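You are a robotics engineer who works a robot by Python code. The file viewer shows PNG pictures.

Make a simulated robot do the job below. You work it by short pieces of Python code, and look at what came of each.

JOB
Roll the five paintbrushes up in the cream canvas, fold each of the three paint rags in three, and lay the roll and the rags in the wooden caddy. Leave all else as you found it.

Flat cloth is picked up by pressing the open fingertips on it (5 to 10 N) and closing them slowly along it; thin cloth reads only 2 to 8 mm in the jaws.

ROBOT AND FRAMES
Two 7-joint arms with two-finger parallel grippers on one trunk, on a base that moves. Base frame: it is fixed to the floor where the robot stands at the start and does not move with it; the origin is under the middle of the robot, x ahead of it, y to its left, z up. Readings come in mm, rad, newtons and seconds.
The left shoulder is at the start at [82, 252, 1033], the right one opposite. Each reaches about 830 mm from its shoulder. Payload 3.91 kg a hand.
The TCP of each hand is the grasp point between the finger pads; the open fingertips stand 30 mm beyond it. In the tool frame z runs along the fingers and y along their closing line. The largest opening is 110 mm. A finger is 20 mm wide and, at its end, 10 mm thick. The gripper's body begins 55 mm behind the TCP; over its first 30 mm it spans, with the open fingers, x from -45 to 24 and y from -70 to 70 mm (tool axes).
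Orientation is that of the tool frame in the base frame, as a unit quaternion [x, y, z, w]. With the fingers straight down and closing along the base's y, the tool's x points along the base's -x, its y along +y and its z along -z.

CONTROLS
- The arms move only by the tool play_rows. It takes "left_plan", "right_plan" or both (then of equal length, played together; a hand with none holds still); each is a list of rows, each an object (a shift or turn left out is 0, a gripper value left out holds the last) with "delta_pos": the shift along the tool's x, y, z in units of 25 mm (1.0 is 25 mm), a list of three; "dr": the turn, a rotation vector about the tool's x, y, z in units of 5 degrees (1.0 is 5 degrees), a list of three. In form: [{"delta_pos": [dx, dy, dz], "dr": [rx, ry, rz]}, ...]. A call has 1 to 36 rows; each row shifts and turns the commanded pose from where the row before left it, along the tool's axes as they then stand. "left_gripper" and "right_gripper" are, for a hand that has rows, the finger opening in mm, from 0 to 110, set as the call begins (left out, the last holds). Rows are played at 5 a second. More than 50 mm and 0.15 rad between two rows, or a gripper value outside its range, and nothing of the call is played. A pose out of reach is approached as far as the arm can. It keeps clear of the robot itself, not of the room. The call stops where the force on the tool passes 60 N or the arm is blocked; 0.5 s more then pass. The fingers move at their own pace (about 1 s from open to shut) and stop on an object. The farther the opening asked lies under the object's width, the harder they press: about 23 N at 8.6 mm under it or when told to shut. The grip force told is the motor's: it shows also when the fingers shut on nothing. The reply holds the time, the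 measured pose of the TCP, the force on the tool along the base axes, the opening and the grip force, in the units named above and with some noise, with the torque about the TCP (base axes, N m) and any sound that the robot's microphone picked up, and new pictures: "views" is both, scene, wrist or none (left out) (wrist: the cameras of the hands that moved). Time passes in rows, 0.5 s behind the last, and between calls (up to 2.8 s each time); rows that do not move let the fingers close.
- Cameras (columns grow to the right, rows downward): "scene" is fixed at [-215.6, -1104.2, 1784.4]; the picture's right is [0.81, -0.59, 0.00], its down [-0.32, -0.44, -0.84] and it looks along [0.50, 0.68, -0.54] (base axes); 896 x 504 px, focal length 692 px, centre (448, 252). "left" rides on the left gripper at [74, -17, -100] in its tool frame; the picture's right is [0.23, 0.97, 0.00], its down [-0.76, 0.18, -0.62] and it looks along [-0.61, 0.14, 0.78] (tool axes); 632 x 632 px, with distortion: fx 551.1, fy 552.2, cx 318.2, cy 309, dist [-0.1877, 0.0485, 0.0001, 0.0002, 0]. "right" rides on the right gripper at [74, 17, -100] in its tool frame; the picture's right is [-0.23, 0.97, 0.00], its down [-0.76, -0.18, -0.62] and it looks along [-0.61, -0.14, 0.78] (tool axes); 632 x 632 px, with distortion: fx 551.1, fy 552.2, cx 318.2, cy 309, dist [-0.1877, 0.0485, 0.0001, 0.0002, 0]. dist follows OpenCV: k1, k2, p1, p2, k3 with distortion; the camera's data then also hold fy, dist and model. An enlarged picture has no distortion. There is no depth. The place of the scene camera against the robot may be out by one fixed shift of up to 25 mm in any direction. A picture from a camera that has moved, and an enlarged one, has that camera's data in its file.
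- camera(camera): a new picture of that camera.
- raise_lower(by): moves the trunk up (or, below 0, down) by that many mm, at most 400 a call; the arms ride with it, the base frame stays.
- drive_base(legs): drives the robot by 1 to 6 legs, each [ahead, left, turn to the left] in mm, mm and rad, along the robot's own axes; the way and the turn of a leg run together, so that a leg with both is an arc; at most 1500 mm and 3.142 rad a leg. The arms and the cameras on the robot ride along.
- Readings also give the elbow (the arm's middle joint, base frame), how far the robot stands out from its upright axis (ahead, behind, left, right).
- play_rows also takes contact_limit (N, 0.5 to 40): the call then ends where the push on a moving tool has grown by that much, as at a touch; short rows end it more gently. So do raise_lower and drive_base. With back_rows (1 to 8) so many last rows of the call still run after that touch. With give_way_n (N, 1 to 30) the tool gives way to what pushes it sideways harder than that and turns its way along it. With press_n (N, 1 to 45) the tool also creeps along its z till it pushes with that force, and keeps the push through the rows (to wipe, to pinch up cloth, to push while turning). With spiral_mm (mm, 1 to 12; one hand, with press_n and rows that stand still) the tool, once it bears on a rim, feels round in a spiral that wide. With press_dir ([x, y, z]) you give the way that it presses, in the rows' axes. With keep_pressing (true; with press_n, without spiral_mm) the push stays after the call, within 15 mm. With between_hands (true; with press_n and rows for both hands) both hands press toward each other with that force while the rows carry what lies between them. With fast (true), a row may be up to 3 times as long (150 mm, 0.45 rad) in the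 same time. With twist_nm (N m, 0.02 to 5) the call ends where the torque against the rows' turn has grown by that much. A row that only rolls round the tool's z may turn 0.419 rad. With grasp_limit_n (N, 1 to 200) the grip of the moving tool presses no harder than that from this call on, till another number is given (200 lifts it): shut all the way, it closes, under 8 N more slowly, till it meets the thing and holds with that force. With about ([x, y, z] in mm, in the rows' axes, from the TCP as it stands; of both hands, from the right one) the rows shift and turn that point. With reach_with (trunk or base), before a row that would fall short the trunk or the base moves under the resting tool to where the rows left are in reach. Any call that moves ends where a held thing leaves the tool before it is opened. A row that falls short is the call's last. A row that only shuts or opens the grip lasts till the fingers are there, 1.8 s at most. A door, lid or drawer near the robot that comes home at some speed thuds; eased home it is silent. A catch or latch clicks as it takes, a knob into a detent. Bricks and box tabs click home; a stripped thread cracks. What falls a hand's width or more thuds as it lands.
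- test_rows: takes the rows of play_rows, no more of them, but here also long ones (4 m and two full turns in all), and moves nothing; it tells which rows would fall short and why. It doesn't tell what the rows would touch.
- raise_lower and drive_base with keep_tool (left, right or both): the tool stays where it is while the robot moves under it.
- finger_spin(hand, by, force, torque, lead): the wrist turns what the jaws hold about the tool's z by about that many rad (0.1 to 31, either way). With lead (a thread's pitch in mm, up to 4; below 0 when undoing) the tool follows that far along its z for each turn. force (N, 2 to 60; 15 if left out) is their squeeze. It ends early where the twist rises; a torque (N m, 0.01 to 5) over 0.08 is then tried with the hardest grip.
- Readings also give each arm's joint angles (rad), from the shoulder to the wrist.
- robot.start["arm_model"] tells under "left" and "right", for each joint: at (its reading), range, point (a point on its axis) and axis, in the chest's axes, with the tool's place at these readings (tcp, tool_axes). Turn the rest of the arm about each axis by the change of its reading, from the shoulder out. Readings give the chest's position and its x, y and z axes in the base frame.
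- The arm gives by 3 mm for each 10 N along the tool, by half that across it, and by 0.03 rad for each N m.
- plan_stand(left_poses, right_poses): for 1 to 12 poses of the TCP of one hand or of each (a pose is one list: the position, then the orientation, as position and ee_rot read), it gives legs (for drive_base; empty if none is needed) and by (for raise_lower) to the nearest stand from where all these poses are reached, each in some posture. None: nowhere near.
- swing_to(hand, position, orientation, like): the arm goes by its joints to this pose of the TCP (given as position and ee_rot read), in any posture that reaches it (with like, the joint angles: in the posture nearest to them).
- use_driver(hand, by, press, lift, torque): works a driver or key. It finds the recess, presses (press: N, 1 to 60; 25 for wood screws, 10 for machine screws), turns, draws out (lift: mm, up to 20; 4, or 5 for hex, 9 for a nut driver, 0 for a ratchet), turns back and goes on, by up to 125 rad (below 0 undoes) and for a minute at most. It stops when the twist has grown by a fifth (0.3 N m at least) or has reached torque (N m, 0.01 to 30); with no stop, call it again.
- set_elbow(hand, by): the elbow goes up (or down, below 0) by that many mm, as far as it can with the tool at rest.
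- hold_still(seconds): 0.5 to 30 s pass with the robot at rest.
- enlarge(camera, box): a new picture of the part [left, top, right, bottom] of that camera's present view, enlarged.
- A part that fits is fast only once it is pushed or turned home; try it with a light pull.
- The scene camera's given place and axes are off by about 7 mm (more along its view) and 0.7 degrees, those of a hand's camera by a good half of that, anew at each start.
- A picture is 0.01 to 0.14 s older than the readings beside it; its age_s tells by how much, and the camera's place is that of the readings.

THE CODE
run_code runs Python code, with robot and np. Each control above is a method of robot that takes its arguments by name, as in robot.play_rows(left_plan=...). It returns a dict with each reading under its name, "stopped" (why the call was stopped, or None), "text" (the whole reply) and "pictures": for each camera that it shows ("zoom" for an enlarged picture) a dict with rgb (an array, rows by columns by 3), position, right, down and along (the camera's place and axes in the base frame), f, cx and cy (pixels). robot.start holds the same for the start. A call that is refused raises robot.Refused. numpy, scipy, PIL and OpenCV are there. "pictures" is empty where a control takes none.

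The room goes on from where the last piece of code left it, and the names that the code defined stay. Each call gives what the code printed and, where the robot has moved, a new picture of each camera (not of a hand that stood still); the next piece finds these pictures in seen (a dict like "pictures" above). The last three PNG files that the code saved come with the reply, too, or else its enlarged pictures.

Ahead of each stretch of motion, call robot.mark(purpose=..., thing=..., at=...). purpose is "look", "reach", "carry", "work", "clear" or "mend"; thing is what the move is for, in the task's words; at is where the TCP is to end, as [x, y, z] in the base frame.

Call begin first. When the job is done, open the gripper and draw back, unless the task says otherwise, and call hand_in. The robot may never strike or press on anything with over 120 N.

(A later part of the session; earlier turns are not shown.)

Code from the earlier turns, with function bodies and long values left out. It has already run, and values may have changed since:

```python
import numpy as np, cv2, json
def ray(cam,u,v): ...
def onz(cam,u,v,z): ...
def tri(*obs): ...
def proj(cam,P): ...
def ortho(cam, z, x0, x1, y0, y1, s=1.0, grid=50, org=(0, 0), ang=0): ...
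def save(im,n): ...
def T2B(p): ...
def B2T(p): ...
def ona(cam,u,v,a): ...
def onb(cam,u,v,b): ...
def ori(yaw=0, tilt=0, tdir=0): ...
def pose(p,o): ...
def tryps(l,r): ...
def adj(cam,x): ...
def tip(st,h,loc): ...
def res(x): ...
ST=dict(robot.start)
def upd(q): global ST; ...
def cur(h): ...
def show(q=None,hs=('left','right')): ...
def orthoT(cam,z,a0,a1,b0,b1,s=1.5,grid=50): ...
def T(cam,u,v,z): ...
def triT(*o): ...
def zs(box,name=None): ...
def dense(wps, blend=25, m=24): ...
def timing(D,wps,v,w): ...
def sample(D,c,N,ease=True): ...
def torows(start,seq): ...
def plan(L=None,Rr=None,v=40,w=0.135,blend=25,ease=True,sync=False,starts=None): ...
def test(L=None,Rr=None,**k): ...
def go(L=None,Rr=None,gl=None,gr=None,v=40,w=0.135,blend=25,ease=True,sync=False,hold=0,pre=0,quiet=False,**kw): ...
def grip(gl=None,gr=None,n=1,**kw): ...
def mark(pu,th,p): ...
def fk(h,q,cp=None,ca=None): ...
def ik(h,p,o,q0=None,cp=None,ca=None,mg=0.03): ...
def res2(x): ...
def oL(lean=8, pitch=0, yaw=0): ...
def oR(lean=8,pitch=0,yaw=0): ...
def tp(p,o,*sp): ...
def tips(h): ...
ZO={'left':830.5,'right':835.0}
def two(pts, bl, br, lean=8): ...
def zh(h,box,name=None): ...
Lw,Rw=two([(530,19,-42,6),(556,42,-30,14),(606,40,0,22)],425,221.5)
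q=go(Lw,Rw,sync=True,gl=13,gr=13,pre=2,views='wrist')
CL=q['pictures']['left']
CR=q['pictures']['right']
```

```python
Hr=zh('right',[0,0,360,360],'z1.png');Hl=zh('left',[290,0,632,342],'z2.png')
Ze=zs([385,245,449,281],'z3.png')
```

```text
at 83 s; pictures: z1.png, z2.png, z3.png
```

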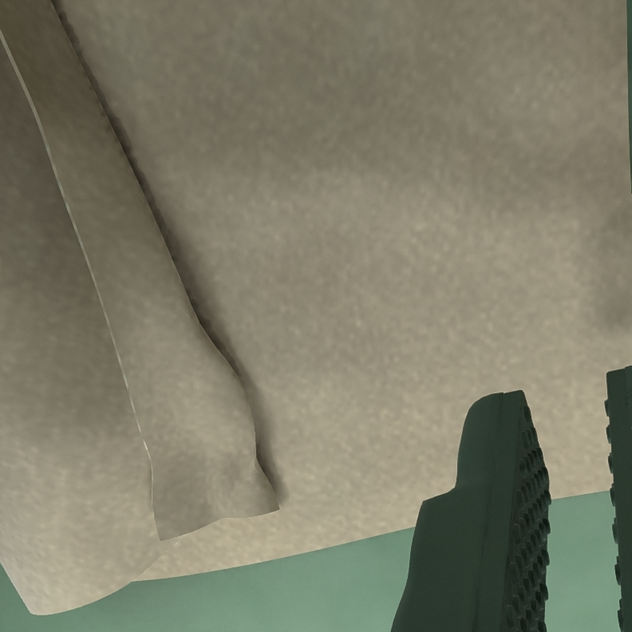

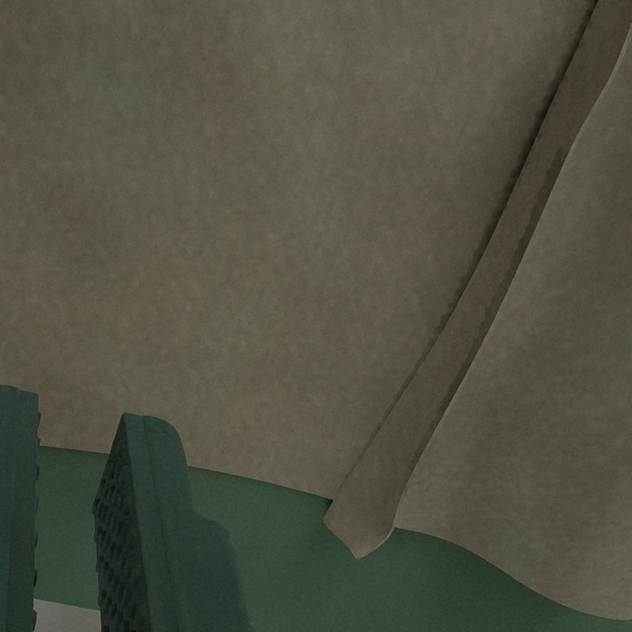

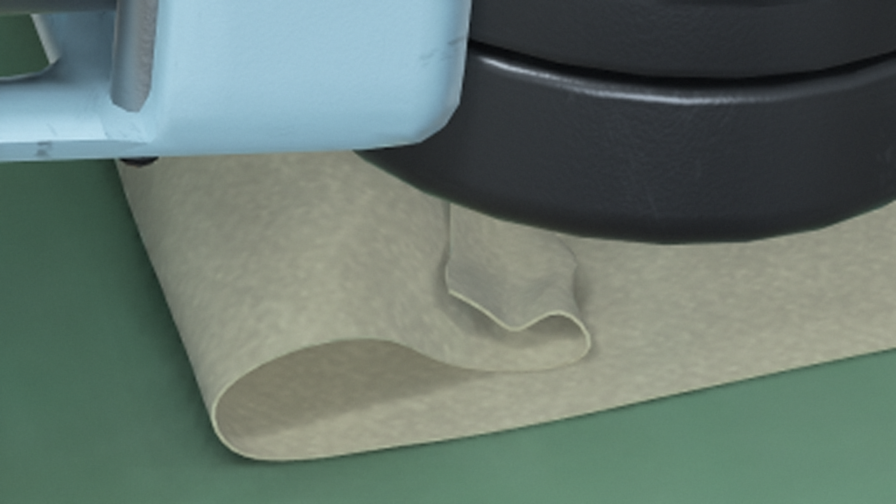

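```python
print('hem corner R',triT((Ze,449,292),(Hr,159,541)))
print('apex R',triT((Ze,590,342),(Hr,279,509)))
for uv in [(270,460),(215,415),(290,355),(365,340),(440,365),(520,372),(590,342),(555,313),(515,329),(449,292)]:
    print(uv,onb(Ze,*uv,192 if uv[0]<400 else 200).round(1))
for z in (842,847,852):
    print(z,[T(Hr,u,v,z).tolist() for u,v in [(0,35),(38,120),(100,305),(145,445)]])
    print(z,[T(Hl,u,v,z-4.5).tolist() for u,v in [(628,40),(580,130),(500,310),(410,480),(358,558)]])
```

```text
hem corner R (array([507.3, 203.3, 850.5]), [0.2, 0.2])
apex R (array([530.8, 199.8, 837.9]), [0.3, 0.3])
(270, 460) [472.6 192.  831.2]
(215, 415) [463.5 192.  842.2]
(290, 355) [476.6 192.  851.5]
(365, 340) [489.4 192.  851.9]
(440, 365) [504.4 200.  838.6]
(520, 372) [518.3 200.  834.3]
(590, 342) [530.6 200.  837.8]
(555, 313) [524.6 200.  845. ]
(515, 329) [517.5 200.  843.2]
(449, 292) [506.2 200.  852.9]
842 [[521.8, 300.9, 842.0], [521.2, 287.3, 842.0], [515.6, 253.7, 842.0], [509.9, 223.0, 842.0]]
842 [[521.5, 347.9, 837.5], [522.4, 362.0, 837.5], [521.5, 393.9, 837.5], [523.5, 431.1, 837.5], [526.9, 451.4, 837.5]]
847 [[524.8, 300.2, 847.0], [524.2, 287.0, 847.0], [518.7, 254.4, 847.0], [513.3, 224.6, 847.0]]
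847 [[524.3, 348.5, 842.5], [525.2, 362.3, 842.5], [524.3, 393.2, 842.5], [526.3, 429.3, 842.5], [529.6, 449.1, 842.5]]
852 [[527.7, 299.6, 852.0], [527.2, 286.7, 852.0], [521.9, 255.1, 852.0], [516.6, 226.2, 852.0]]
852 [[527.2, 349.2, 847.5], [528.1, 362.5, 847.5], [527.2, 392.5, 847.5], [529.1, 427.6, 847.5], [532.3, 446.7, 847.5]]
at 83 s; pictures: none, as the robot has not moved
```

```python
Lw=[tp((528,434,ZO['left']+38),oL()),tp((528,434,ZO['left']+26),oL(),10)]
Rw=[tp((521,213,ZO['right']+38),oR()),tp((521,213,ZO['right']+26),oR(),10)]
mark('mend','canvas',Rw[-1][0])
q=go(Lw,Rw,v=25,gl=22,gr=34,views='wrist')
CL=q['pictures']['left'];CR=q['pictures']['right']
save(np.hstack([orthoT(CL,844,440,600,350,500,3,10),orthoT(CR,849,440,600,150,300,3,10)]),'o1.png')
```

```text
left T [528.  438.3 886.3] z [0.0, -0.14, -0.99] x [0.0, -0.99, 0.14] F [ 0.1  0.4 -0.1] w 22.1 gf 0.1 elb [ 343.  708. 1119.] q [1.801, 0.955, -1.599, 1.963, -1.674, 1.323, -0.564]
right T [521.  208.7 889.7] z [-0.0, 0.14, -0.99] x [0.0, 0.99, 0.14] F [-0.2  0.3  0.6] w 34.0 gf 0.1 elb [ 457. -116. 1115.] q [1.862, 0.291, -1.662, 1.728, -1.7, 1.328, -0.12]
at 85 s; pictures: scene, right, left, o1.png
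```

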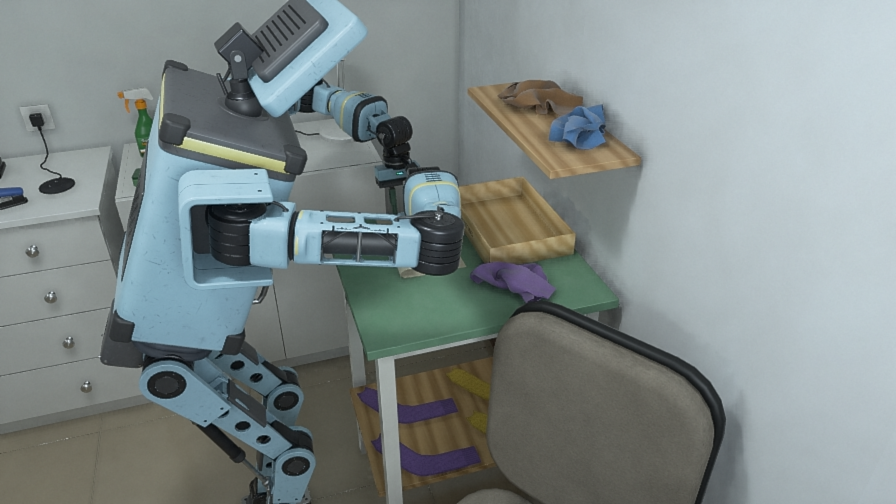

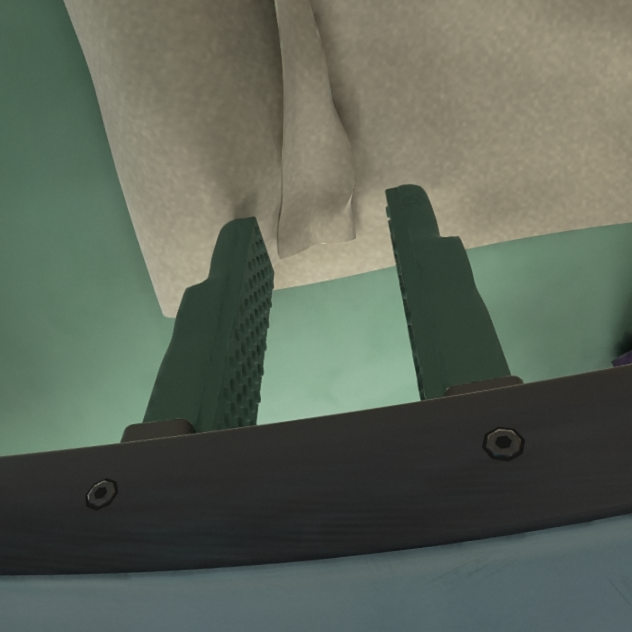

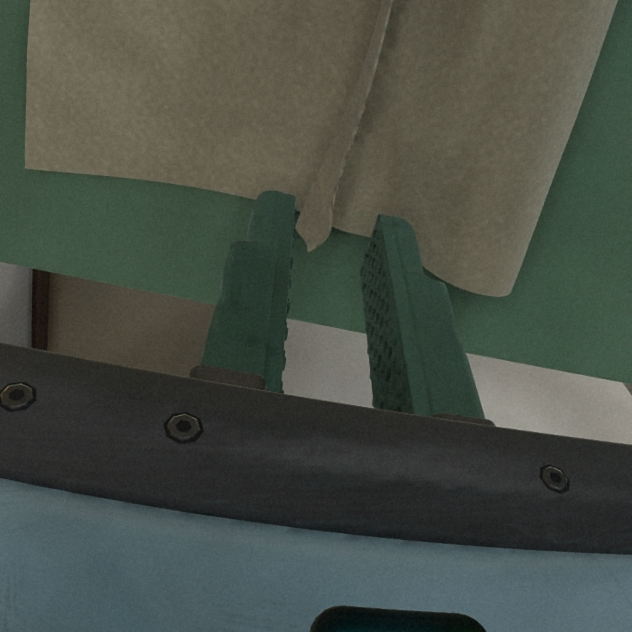

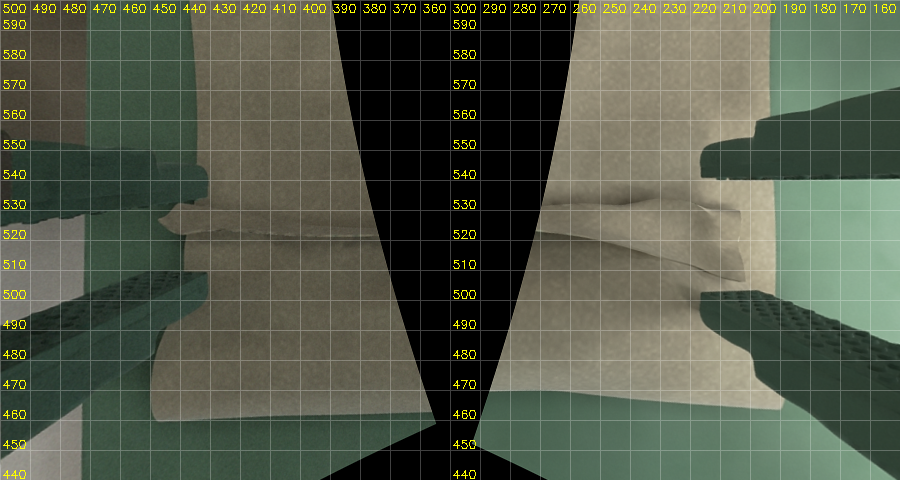

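```python
q=go([tp((530.5,434,ZO['left']+5),oL())],[tp((520,214,ZO['right']+5),oR())],v=8,quiet=True)
q=go([tp((530.5,434,ZO['left']+6),oL())],[tp((528,214,ZO['right']+9),oR()),tp((540,214,ZO['right']+15),oR())],v=5,ease=False,views='wrist')
zh('right',[150,60,450,360],'z1.png');zh('left',[190,60,490,360],'z2.png');
```

```text
left T [530.7 438.7 866. ] z [-0.01, -0.14, -0.99] x [0.0, -0.99, 0.14] F [-0.   0.4 -0.3] w 22.1 gf 0.0 elb [ 345.  704. 1114.] q [1.78, 0.939, -1.635, 1.923, -1.686, 1.278, -0.585]
right T [539.4 209.6 879.9] z [0.0, 0.14, -0.99] x [-0.01, 0.99, 0.14] F [-0.2  0.3  0.4] w 34.0 gf 0.1 elb [ 456. -111. 1110.] q [1.843, 0.274, -1.665, 1.649, -1.705, 1.312, -0.187]
at 88 s; pictures: scene, right, left, z1.png, z2.png
```

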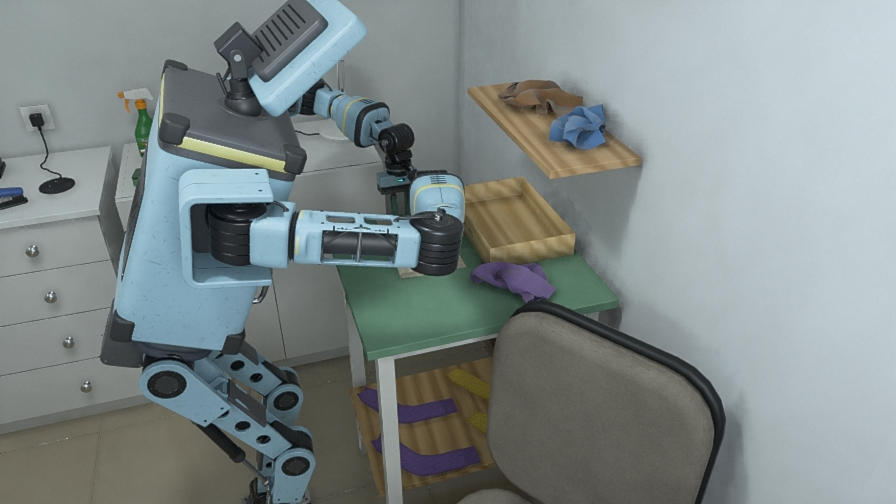

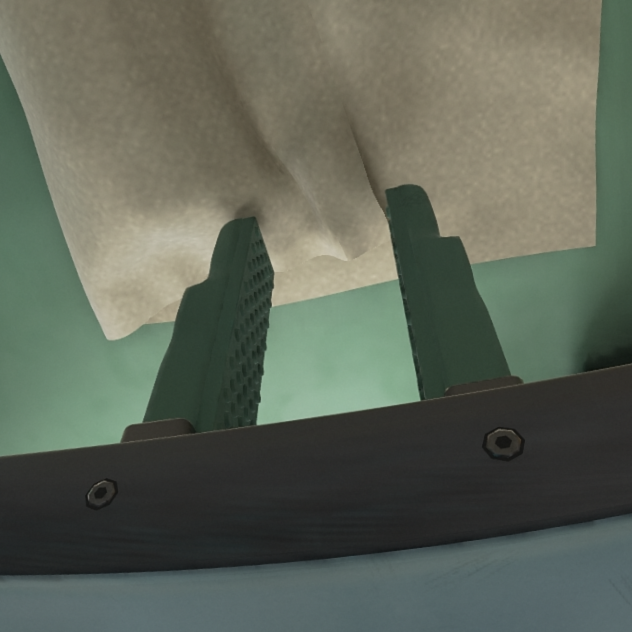

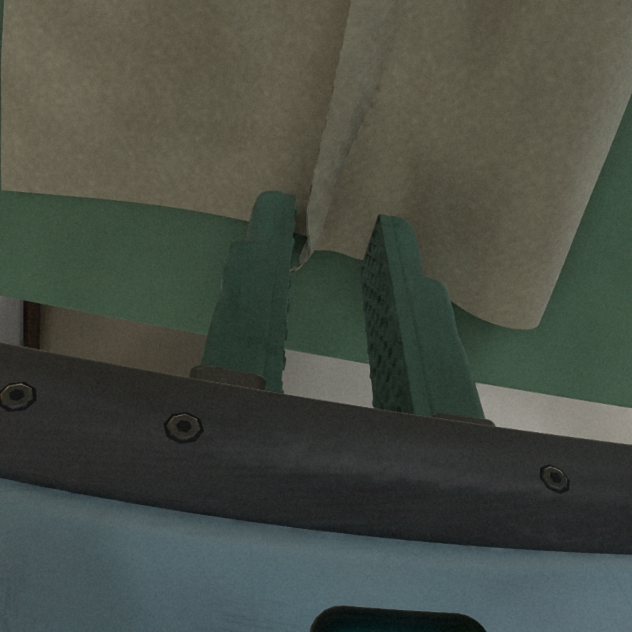

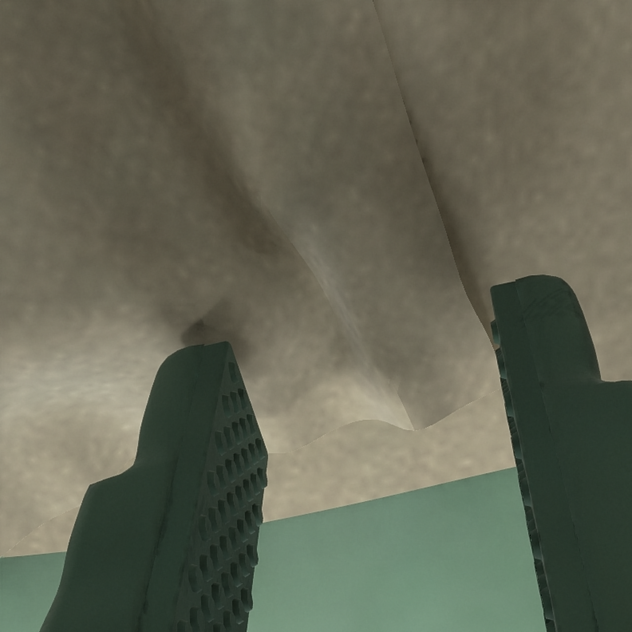

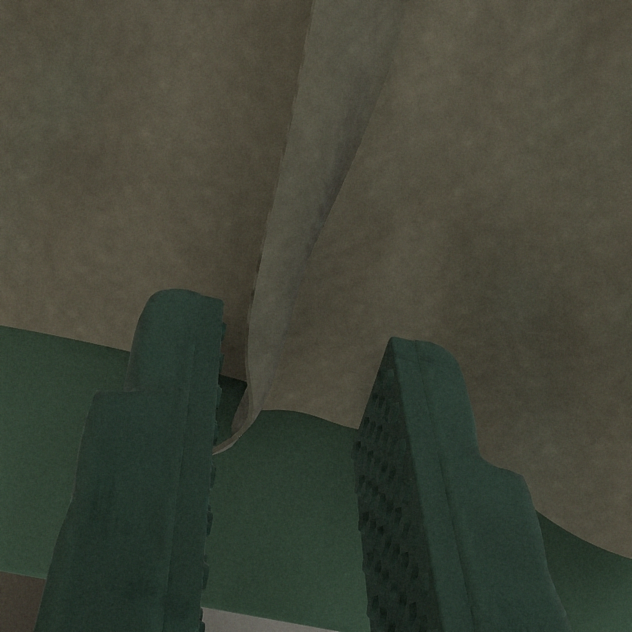

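```python
CL=seen['left'];CR=seen['right']
ZR=zh('right',[150,60,450,360]);ZL=zh('left',[190,60,490,360])
def tipc(h,loc): return tip(ST,h,loc)
for h,Z in (('right',ZR),('left',ZL)):
    w=ST[h+'_grip_width']/2
    print(h,[proj(Z,tipc(h,[x,s*w,30]))[0].round().tolist() for s in (-1,1) for x in (10,-10)])
save(np.hstack([orthoT(CL,838,440,600,350,500,3,10),orthoT(CR,840,440,600,150,300,3,10)]),'o1.png')
Ze=zs([385,245,449,281],'z3.png')
```

```text
right [[211.0, 331.0], [254.0, 452.0], [465.0, 276.0], [489.0, 406.0]]
left [[197.0, 278.0], [170.0, 407.0], [362.0, 314.0], [323.0, 437.0]]
at 88 s; pictures: o1.png, z3.png
```

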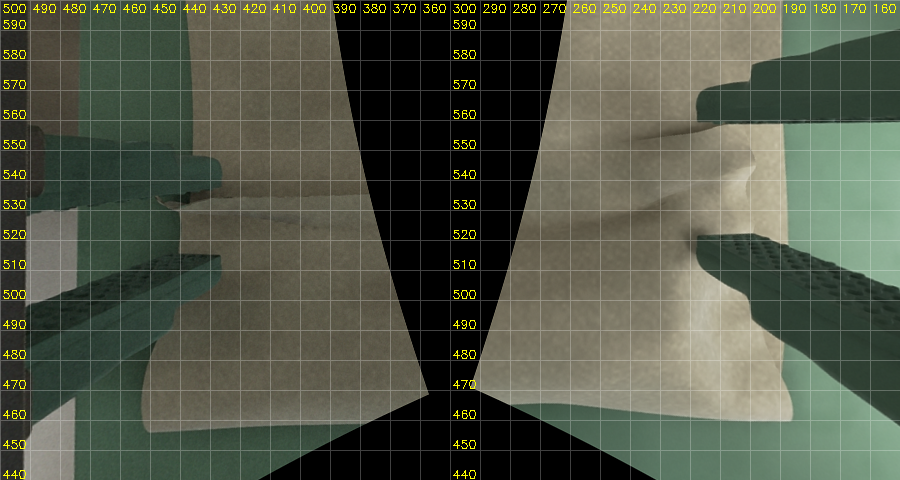

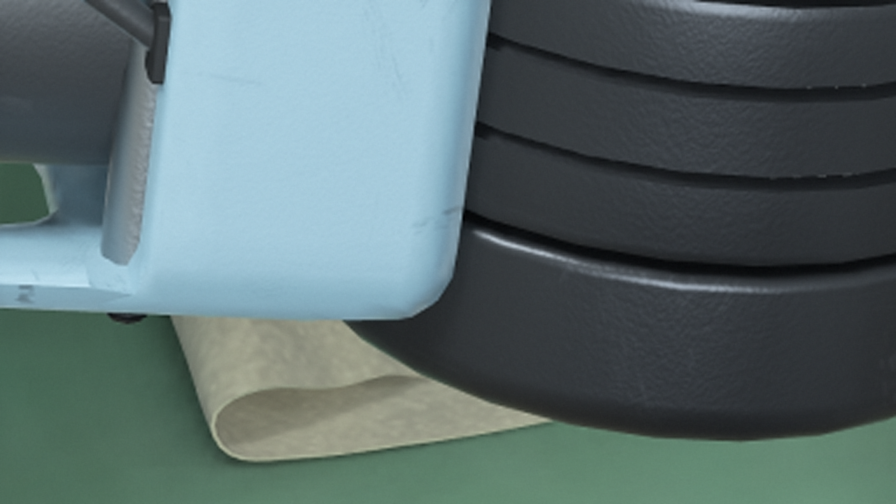

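```python
HC={'right':(20,6),'left':(29,17)}
def hc(cam,h):
    c=dict(cam);du,dv=HC[h]
    c['position']=np.array(cam['position'])-0.6*(du*np.array(cam['right'])+dv*np.array(cam['down']))*140/1160
    c['cx']=cam['cx']+0.4*du*cam['f']/1160;c['cy']=cam['cy']+0.4*dv*cam['f']/1160
    return c
q=go(None,[tp((543,214,ZO['right']+2),oR())],v=6,quiet=True)
q=go([tp((535,434,ZO['left']+5),oL())],[tp((543,214,ZO['right']+2),oR())],gl=0,gr=0,grasp_limit_n=7.5,hold=4,views='wrist')
zh('right',[150,60,450,360],'z1.png');zh('left',[190,60,490,360],'z2.png');
```

```text
left T [535.4 438.1 865.3] z [0.0, -0.14, -0.99] x [-0.0, -0.99, 0.14] F [-0.   0.4 -0.3] w 1.7 gf 22.6 elb [ 348.  703. 1113.] q [1.78, 0.929, -1.635, 1.915, -1.7, 1.278, -0.583]
right T [543.  209.2 866.8] z [0.0, 0.14, -0.99] x [0.0, 0.99, 0.14] F [-0.3  0.3  0.3] w 12.9 gf 0.2 elb [ 456. -110. 1103.] q [1.822, 0.269, -1.676, 1.623, -1.719, 1.295, -0.197]
at 91 s; pictures: scene, right, left, z1.png, z2.png
```

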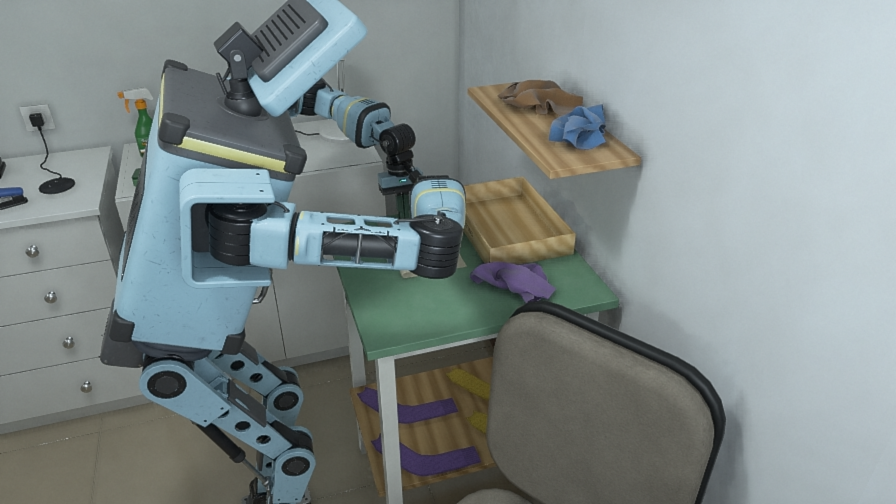

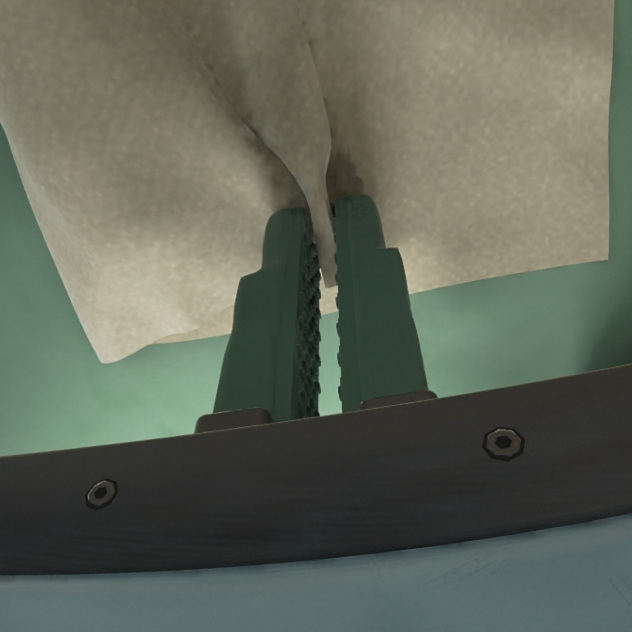

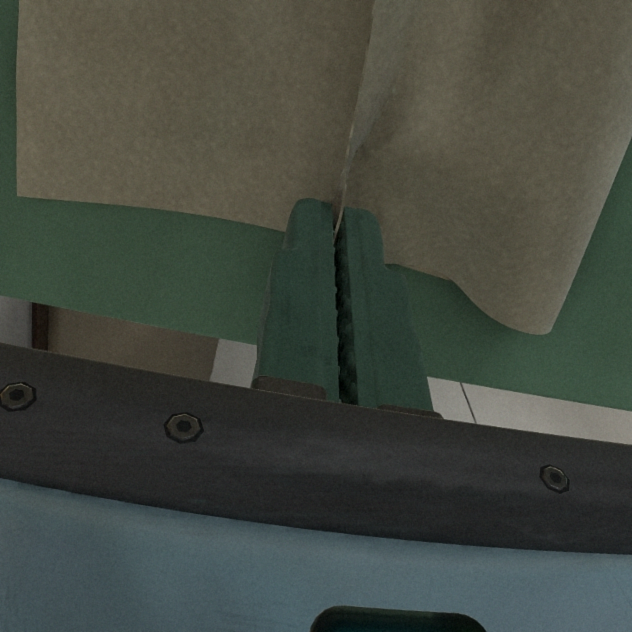

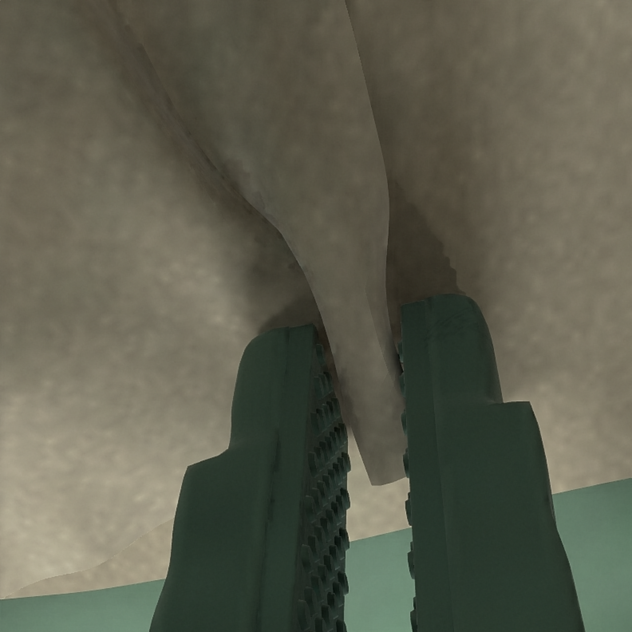

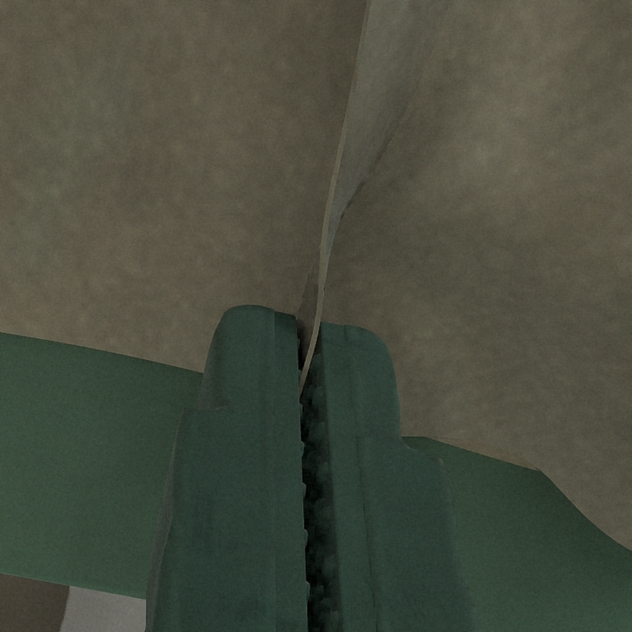

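```python
q=grip(gr=0,n=2,grasp_limit_n=15)
print(ST['right_grip_width'])
Lw=[tp((530,434.5,ZO['left']+13),oL(8,-20)),tp((516,434.5,ZO['left']+8.5),oL(8,-35)),tp((498,434.5,ZO['left']+7.5),oL(8,-35))]
Rw=[tp((535,213.5,ZO['right']+13),oR(8,-20)),tp((518,213.5,ZO['right']+8.5),oR(8,-35)),tp((498,213.5,ZO['right']+7.5),oR(8,-35))]
mark('work','canvas',Rw[-1][0])
q=go(Lw,Rw,v=5,sync=True,views='wrist',contact_limit=6)
CL=hc(q['pictures']['left'],'left');CR=hc(q['pictures']['right'],'right')
save(np.hstack([orthoT(CL,840,400,600,350,500,3,10),orthoT(CR,844,400,600,150,300,3,10)]),'o1.png')
Ze=zs([365,235,477,298],'z3.png')
```

```text
right T [542.8 209.2 866.9] z [0.0, 0.14, -0.99] x [0.0, 0.99, 0.14] F [-0.5  0.2  0.5] w 2.0 gf 9.4 elb [ 456. -110. 1103.] q [1.822, 0.269, -1.676, 1.623, -1.719, 1.295, -0.197]
2.0
left T [514.6 439.1 862.8] z [-0.57, -0.14, -0.81] x [0.08, -0.99, 0.12] F [ 0.1 -0.4  0.1] w 1.7 gf 6.8 elb [ 389.  653. 1093.] q [1.737, 0.73, -1.62, 1.484, -1.222, 1.679, -0.787]
right T [514.9 209.4 867.3] z [-0.56, 0.14, -0.81] x [0.08, 0.99, 0.12] F [ 1.2 -0.1  2.6] w 2.0 gf 14.3 elb [ 452.  -71. 1069.] q [1.707, 0.152, -1.559, 1.21, -1.229, 1.611, -0.48]
at 94 s; pictures: scene, right, left, o1.png, z3.png
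```

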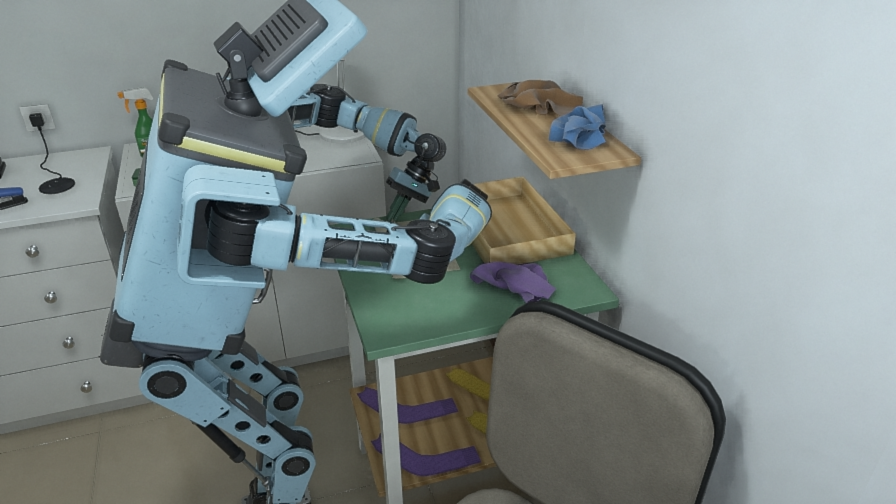

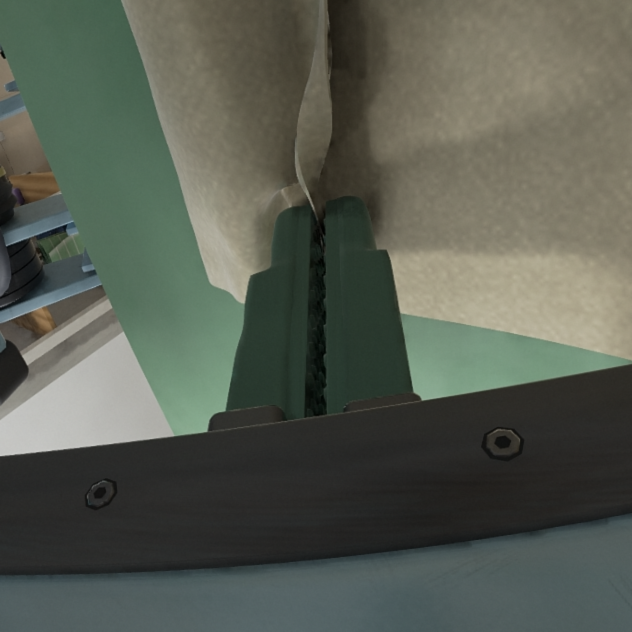

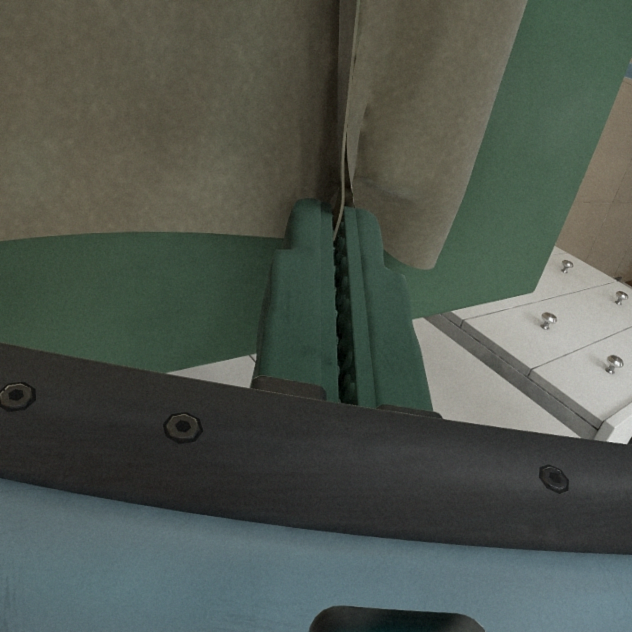

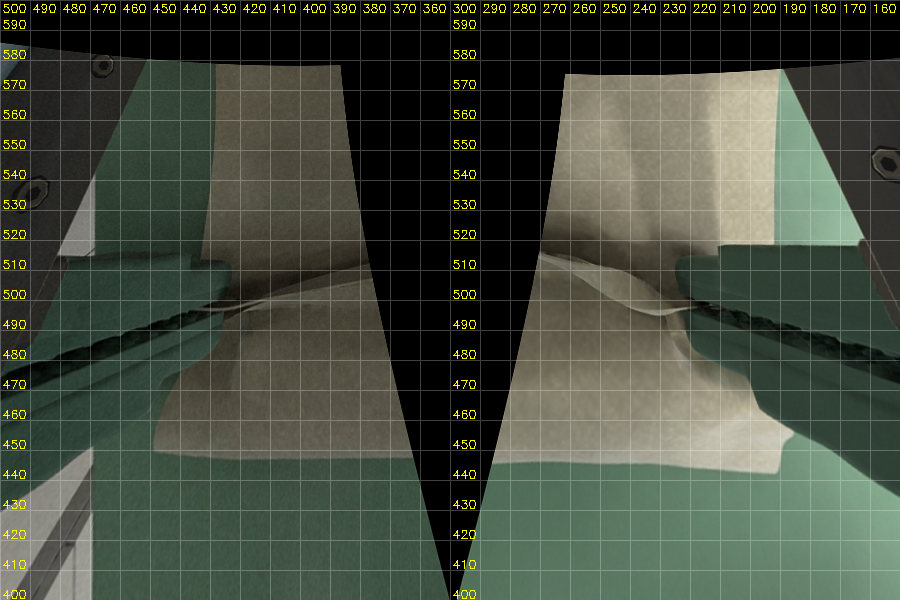

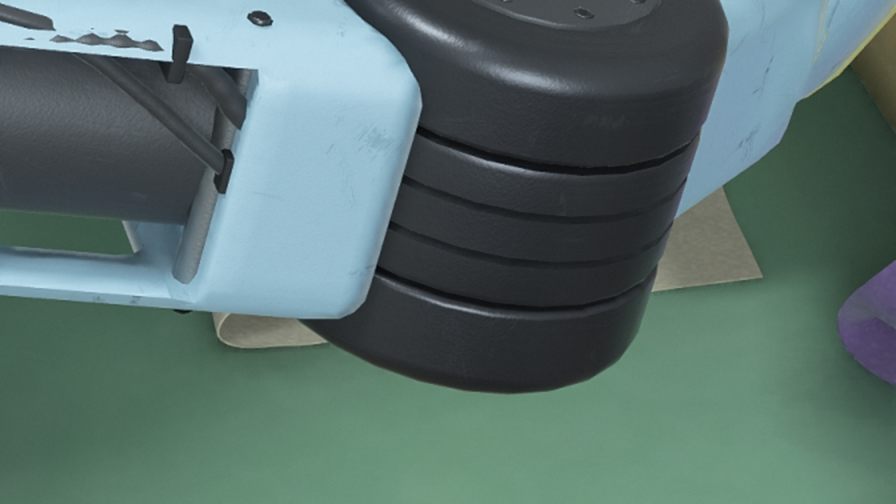

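```python
print('far right corner',T(Ze,762,278,835),'rear',onb(Ze,213,320,192))
zh('right',[120,0,440,320],'z1.png');zh('left',[220,0,540,320],'z2.png');
```

```text
far right corner [606.  179.2 835. ] rear [442.76 192.   845.51]
at 94 s; pictures: z1.png, z2.png
```

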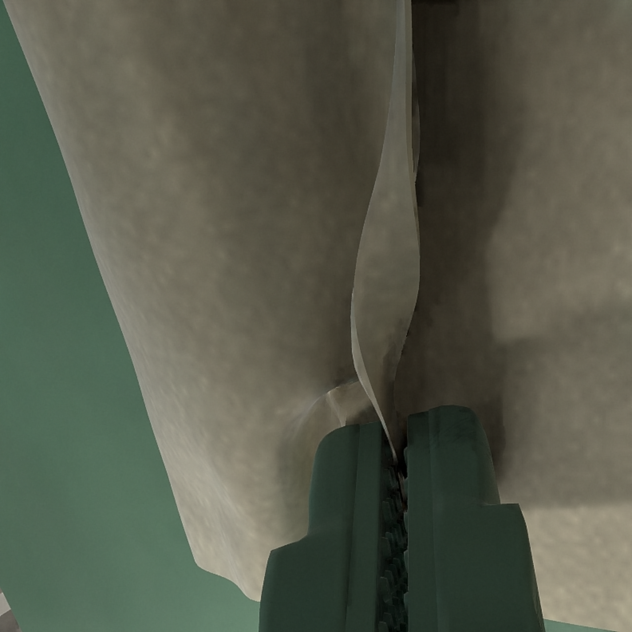

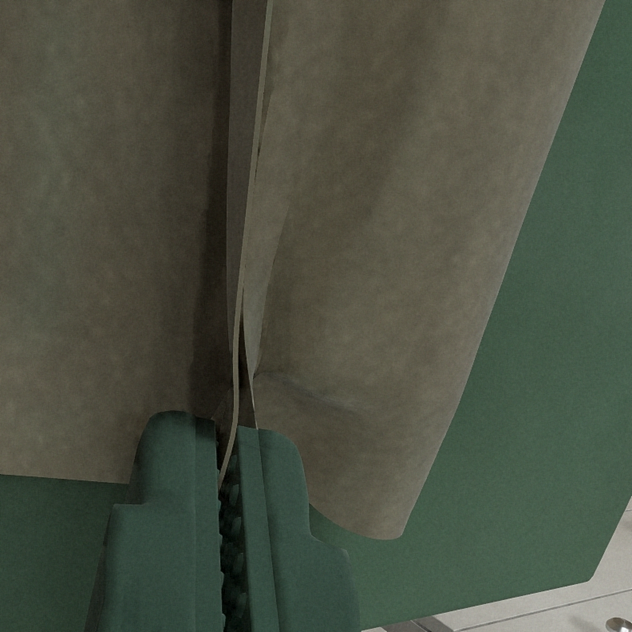

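```python
ZO['right']=835.5
Lw=[tp((504,434.5,ZO['left']+20),oL(8,-35)),tp((500,434,ZO['left']+50),oL(8,-35)),tp((470,434,ZO['left']+82),oL(8,-30)),tp((425,434,ZO['left']+72),oL(8,-25))]
Rw=[tp((504,213.5,ZO['right']+20),oR(8,-35)),tp((500,214,ZO['right']+50),oR(8,-35)),tp((470,214,ZO['right']+82),oR(8,-30)),tp((425,214,ZO['right']+72),oR(8,-25))]
mark('mend','canvas',Rw[-1][0])
q=go(Lw,Rw,v=14,sync=True,views='wrist')
CL=hc(q['pictures']['left'],'left');CR=hc(q['pictures']['right'],'right')
save(np.hstack([orthoT(CL,838,380,580,350,500,3,10),orthoT(CR,842,380,580,150,300,3,10)]),'o1.png')
Ze=zs([335,205,495,295],'z3.png')
```

```text
left T [437.9 437.3 929.3] z [-0.42, -0.14, -0.9] x [0.06, -0.99, 0.12] F [ 0.1 -0.3  0.1] w 1.7 gf 6.9 elb [ 339.  713. 1130.] q [1.84, 0.976, -1.58, 2.016, -1.257, 1.59, -0.506]
right T [438.  209.7 933.8] z [-0.42, 0.14, -0.9] x [0.06, 0.99, 0.12] F [ 0.3 -0.  -0.3] w 2.0 gf 14.0 elb [ 454. -118. 1108.] q [1.824, 0.297, -1.546, 1.758, -1.286, 1.484, -0.096]
at 98 s; pictures: scene, right, left, o1.png, z3.png
```

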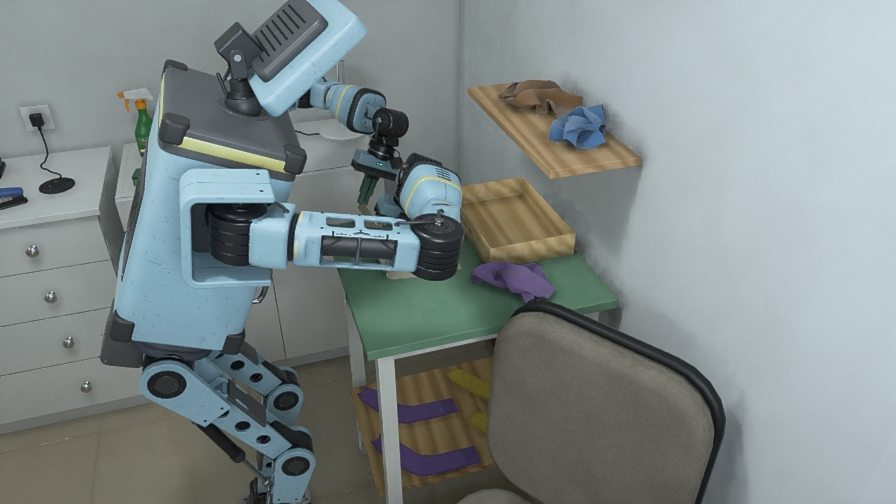

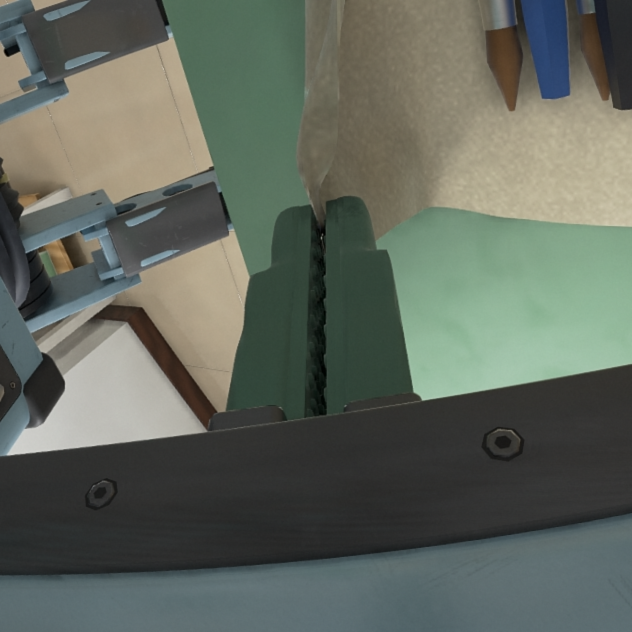

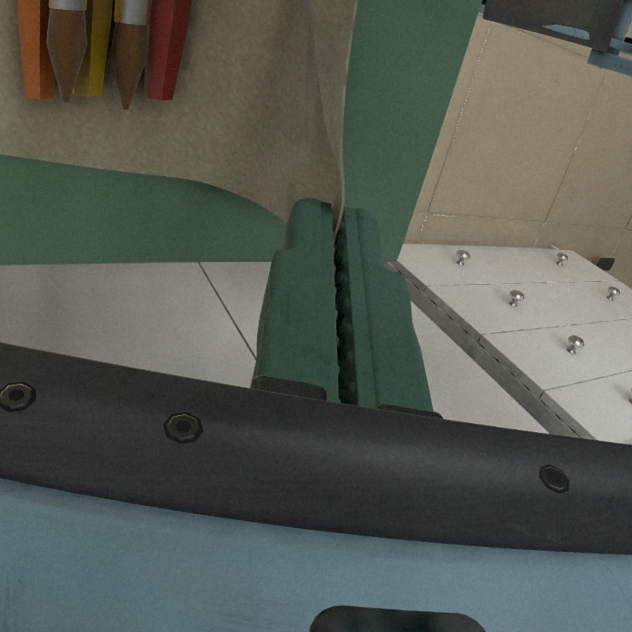

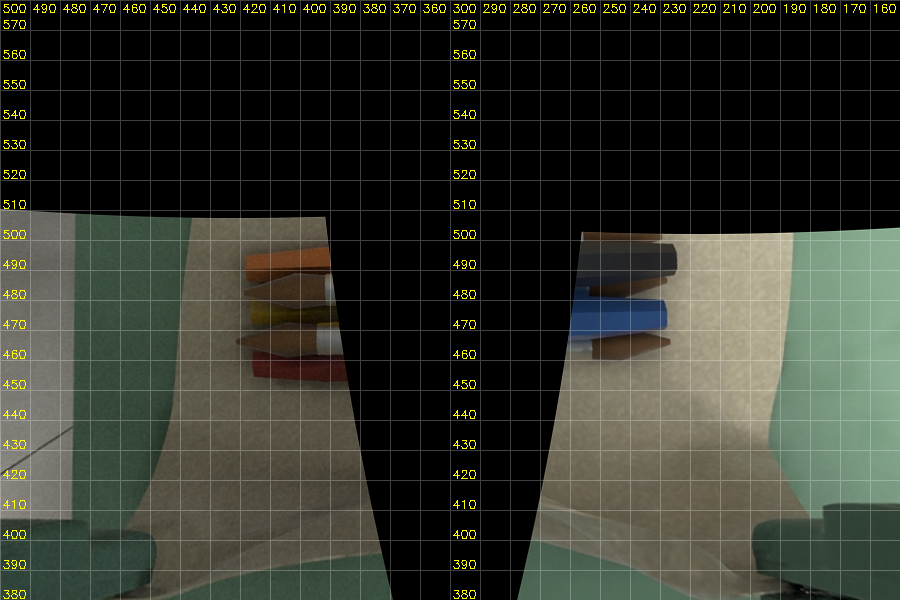

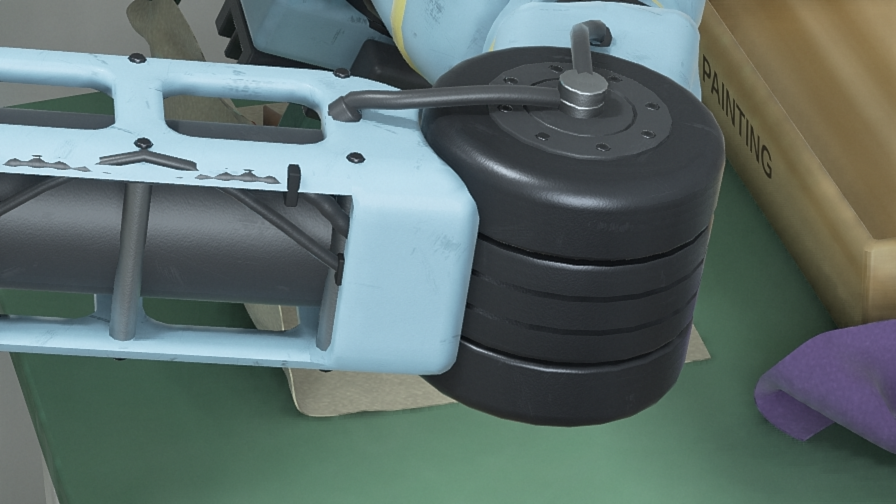

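```python
Lw,Rw=two([(470,63,-22),(503,44,-20),(517,24,-20)],437,211)
Lw[0]=tp((470,436,ZO['left']+63),oL(8,-22));Rw[0]=tp((470,212,ZO['right']+63),oR(8,-22))
mark('mend','canvas',Rw[-1][0])
q=go(Lw,Rw,v=12,sync=True,gl=0,gr=0,grasp_limit_n=20,views='wrist',hold=2)
print(B2T(q['left_mean force']),B2T(q['right_mean force']))
CL=hc(q['pictures']['left'],'left');CR=hc(q['pictures']['right'],'right')
save(np.hstack([orthoT(CL,838,400,600,350,500,3,10),orthoT(CR,842,400,600,150,300,3,10)]),'o1.png')
```

```text
left T [527.3 441.4 882.1] z [-0.34, -0.14, -0.93] x [0.05, -0.99, 0.13] F [-0.  -0.3  0.2] w 1.7 gf 23.1 elb [ 372.  679. 1113.] q [1.794, 0.829, -1.6, 1.681, -1.372, 1.534, -0.716]
right T [526.2 207.1 887.4] z [-0.34, 0.14, -0.93] x [0.04, 0.99, 0.14] F [-0.   0.1  0.1] w 2.0 gf 23.0 elb [ 456.  -96. 1094.] q [1.785, 0.227, -1.576, 1.426, -1.384, 1.484, -0.375]
[ 0.2  -0.34  0.06] [ 0.13  0.05 -0.04]
at 101 s; pictures: scene, right, left, o1.png
```

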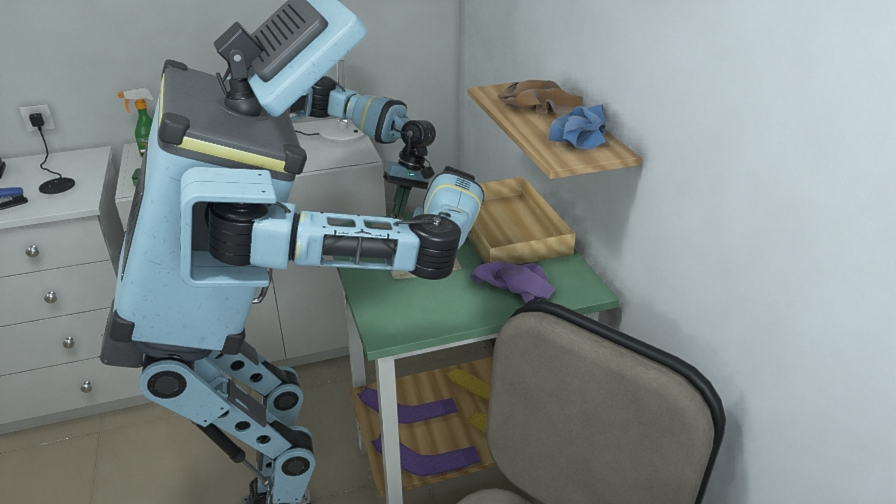

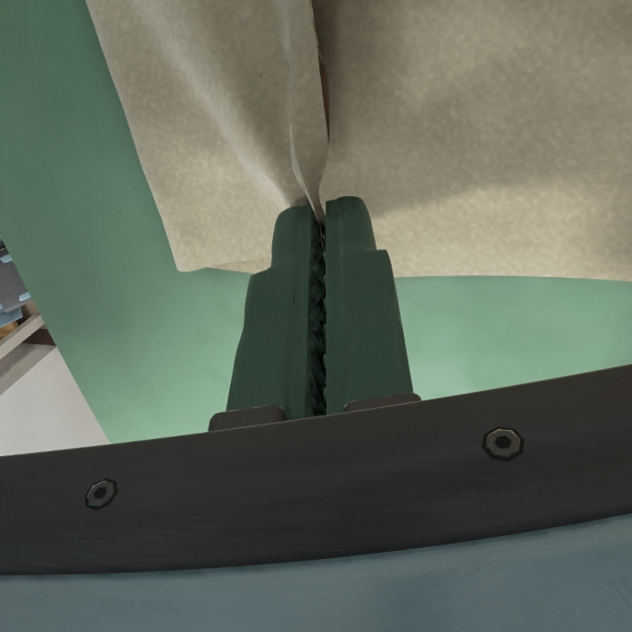

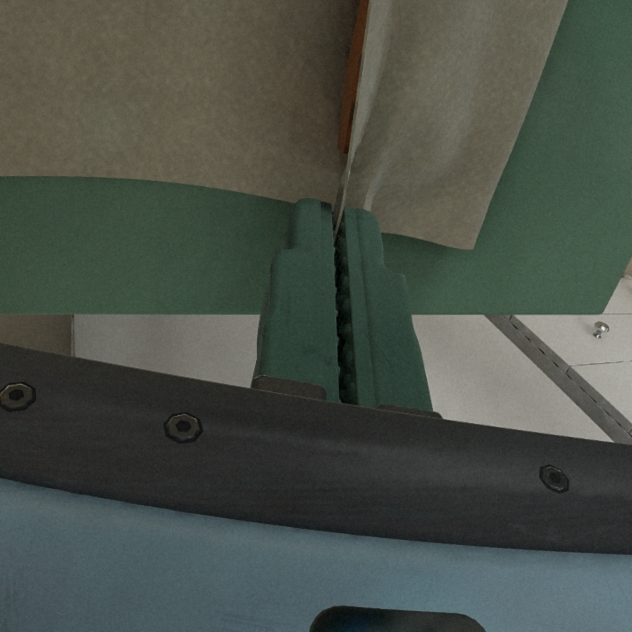

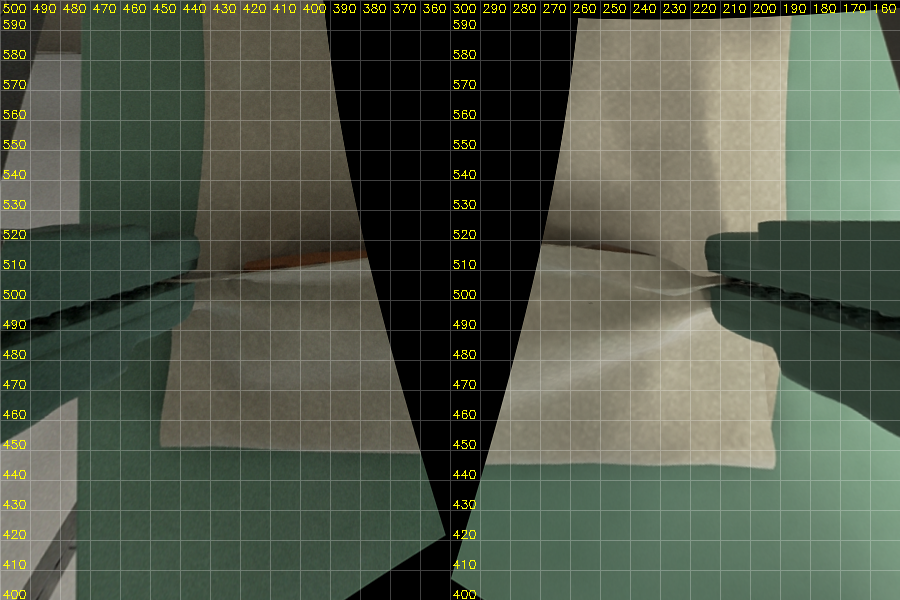

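```python
Lw=[tp((527,440,ZO['left']+15),oL(8,-20)),tp((528,445,ZO['left']+8),oL(8,-20))]
Rw=[tp((527,208,ZO['right']+15),oR(8,-20)),tp((528,203,ZO['right']+8),oR(8,-20))]
q=go(Lw,Rw,v=3,sync=True,views='wrist',contact_limit=3.5,hold=2)
print(tips('left'),tips('right'))
CL=hc(q['pictures']['left'],'left');CR=hc(q['pictures']['right'],'right')
save(np.hstack([orthoT(CL,838,400,600,350,500,3,10),orthoT(CR,842,400,600,150,300,3,10)]),'o1.png')
```

```text
STOPPED: stopped in row 9 (right hand): the force on the tool changed by as much as was asked; the commanded pose now lies on the row's line, as far along as the tool got
left T [538.  444.4 871.2] z [-0.34, -0.14, -0.93] x [0.05, -0.99, 0.13] F [ 0.1 -2.7  0.1] w 1.7 gf 23.0 elb [ 377.  673. 1107.] q [1.777, 0.806, -1.602, 1.62, -1.382, 1.527, -0.757]
right T [537.8 203.9 875.6] z [-0.34, 0.13, -0.93] x [0.04, 0.99, 0.13] F [0.2 2.9 0.1] w 2.0 gf 23.1 elb [ 455.  -91. 1090.] q [1.773, 0.213, -1.585, 1.367, -1.396, 1.484, -0.417]
[527.87 440.19 843.27] [527.64 207.91 847.66]
at 103 s; pictures: scene, right, left, o1.png
```

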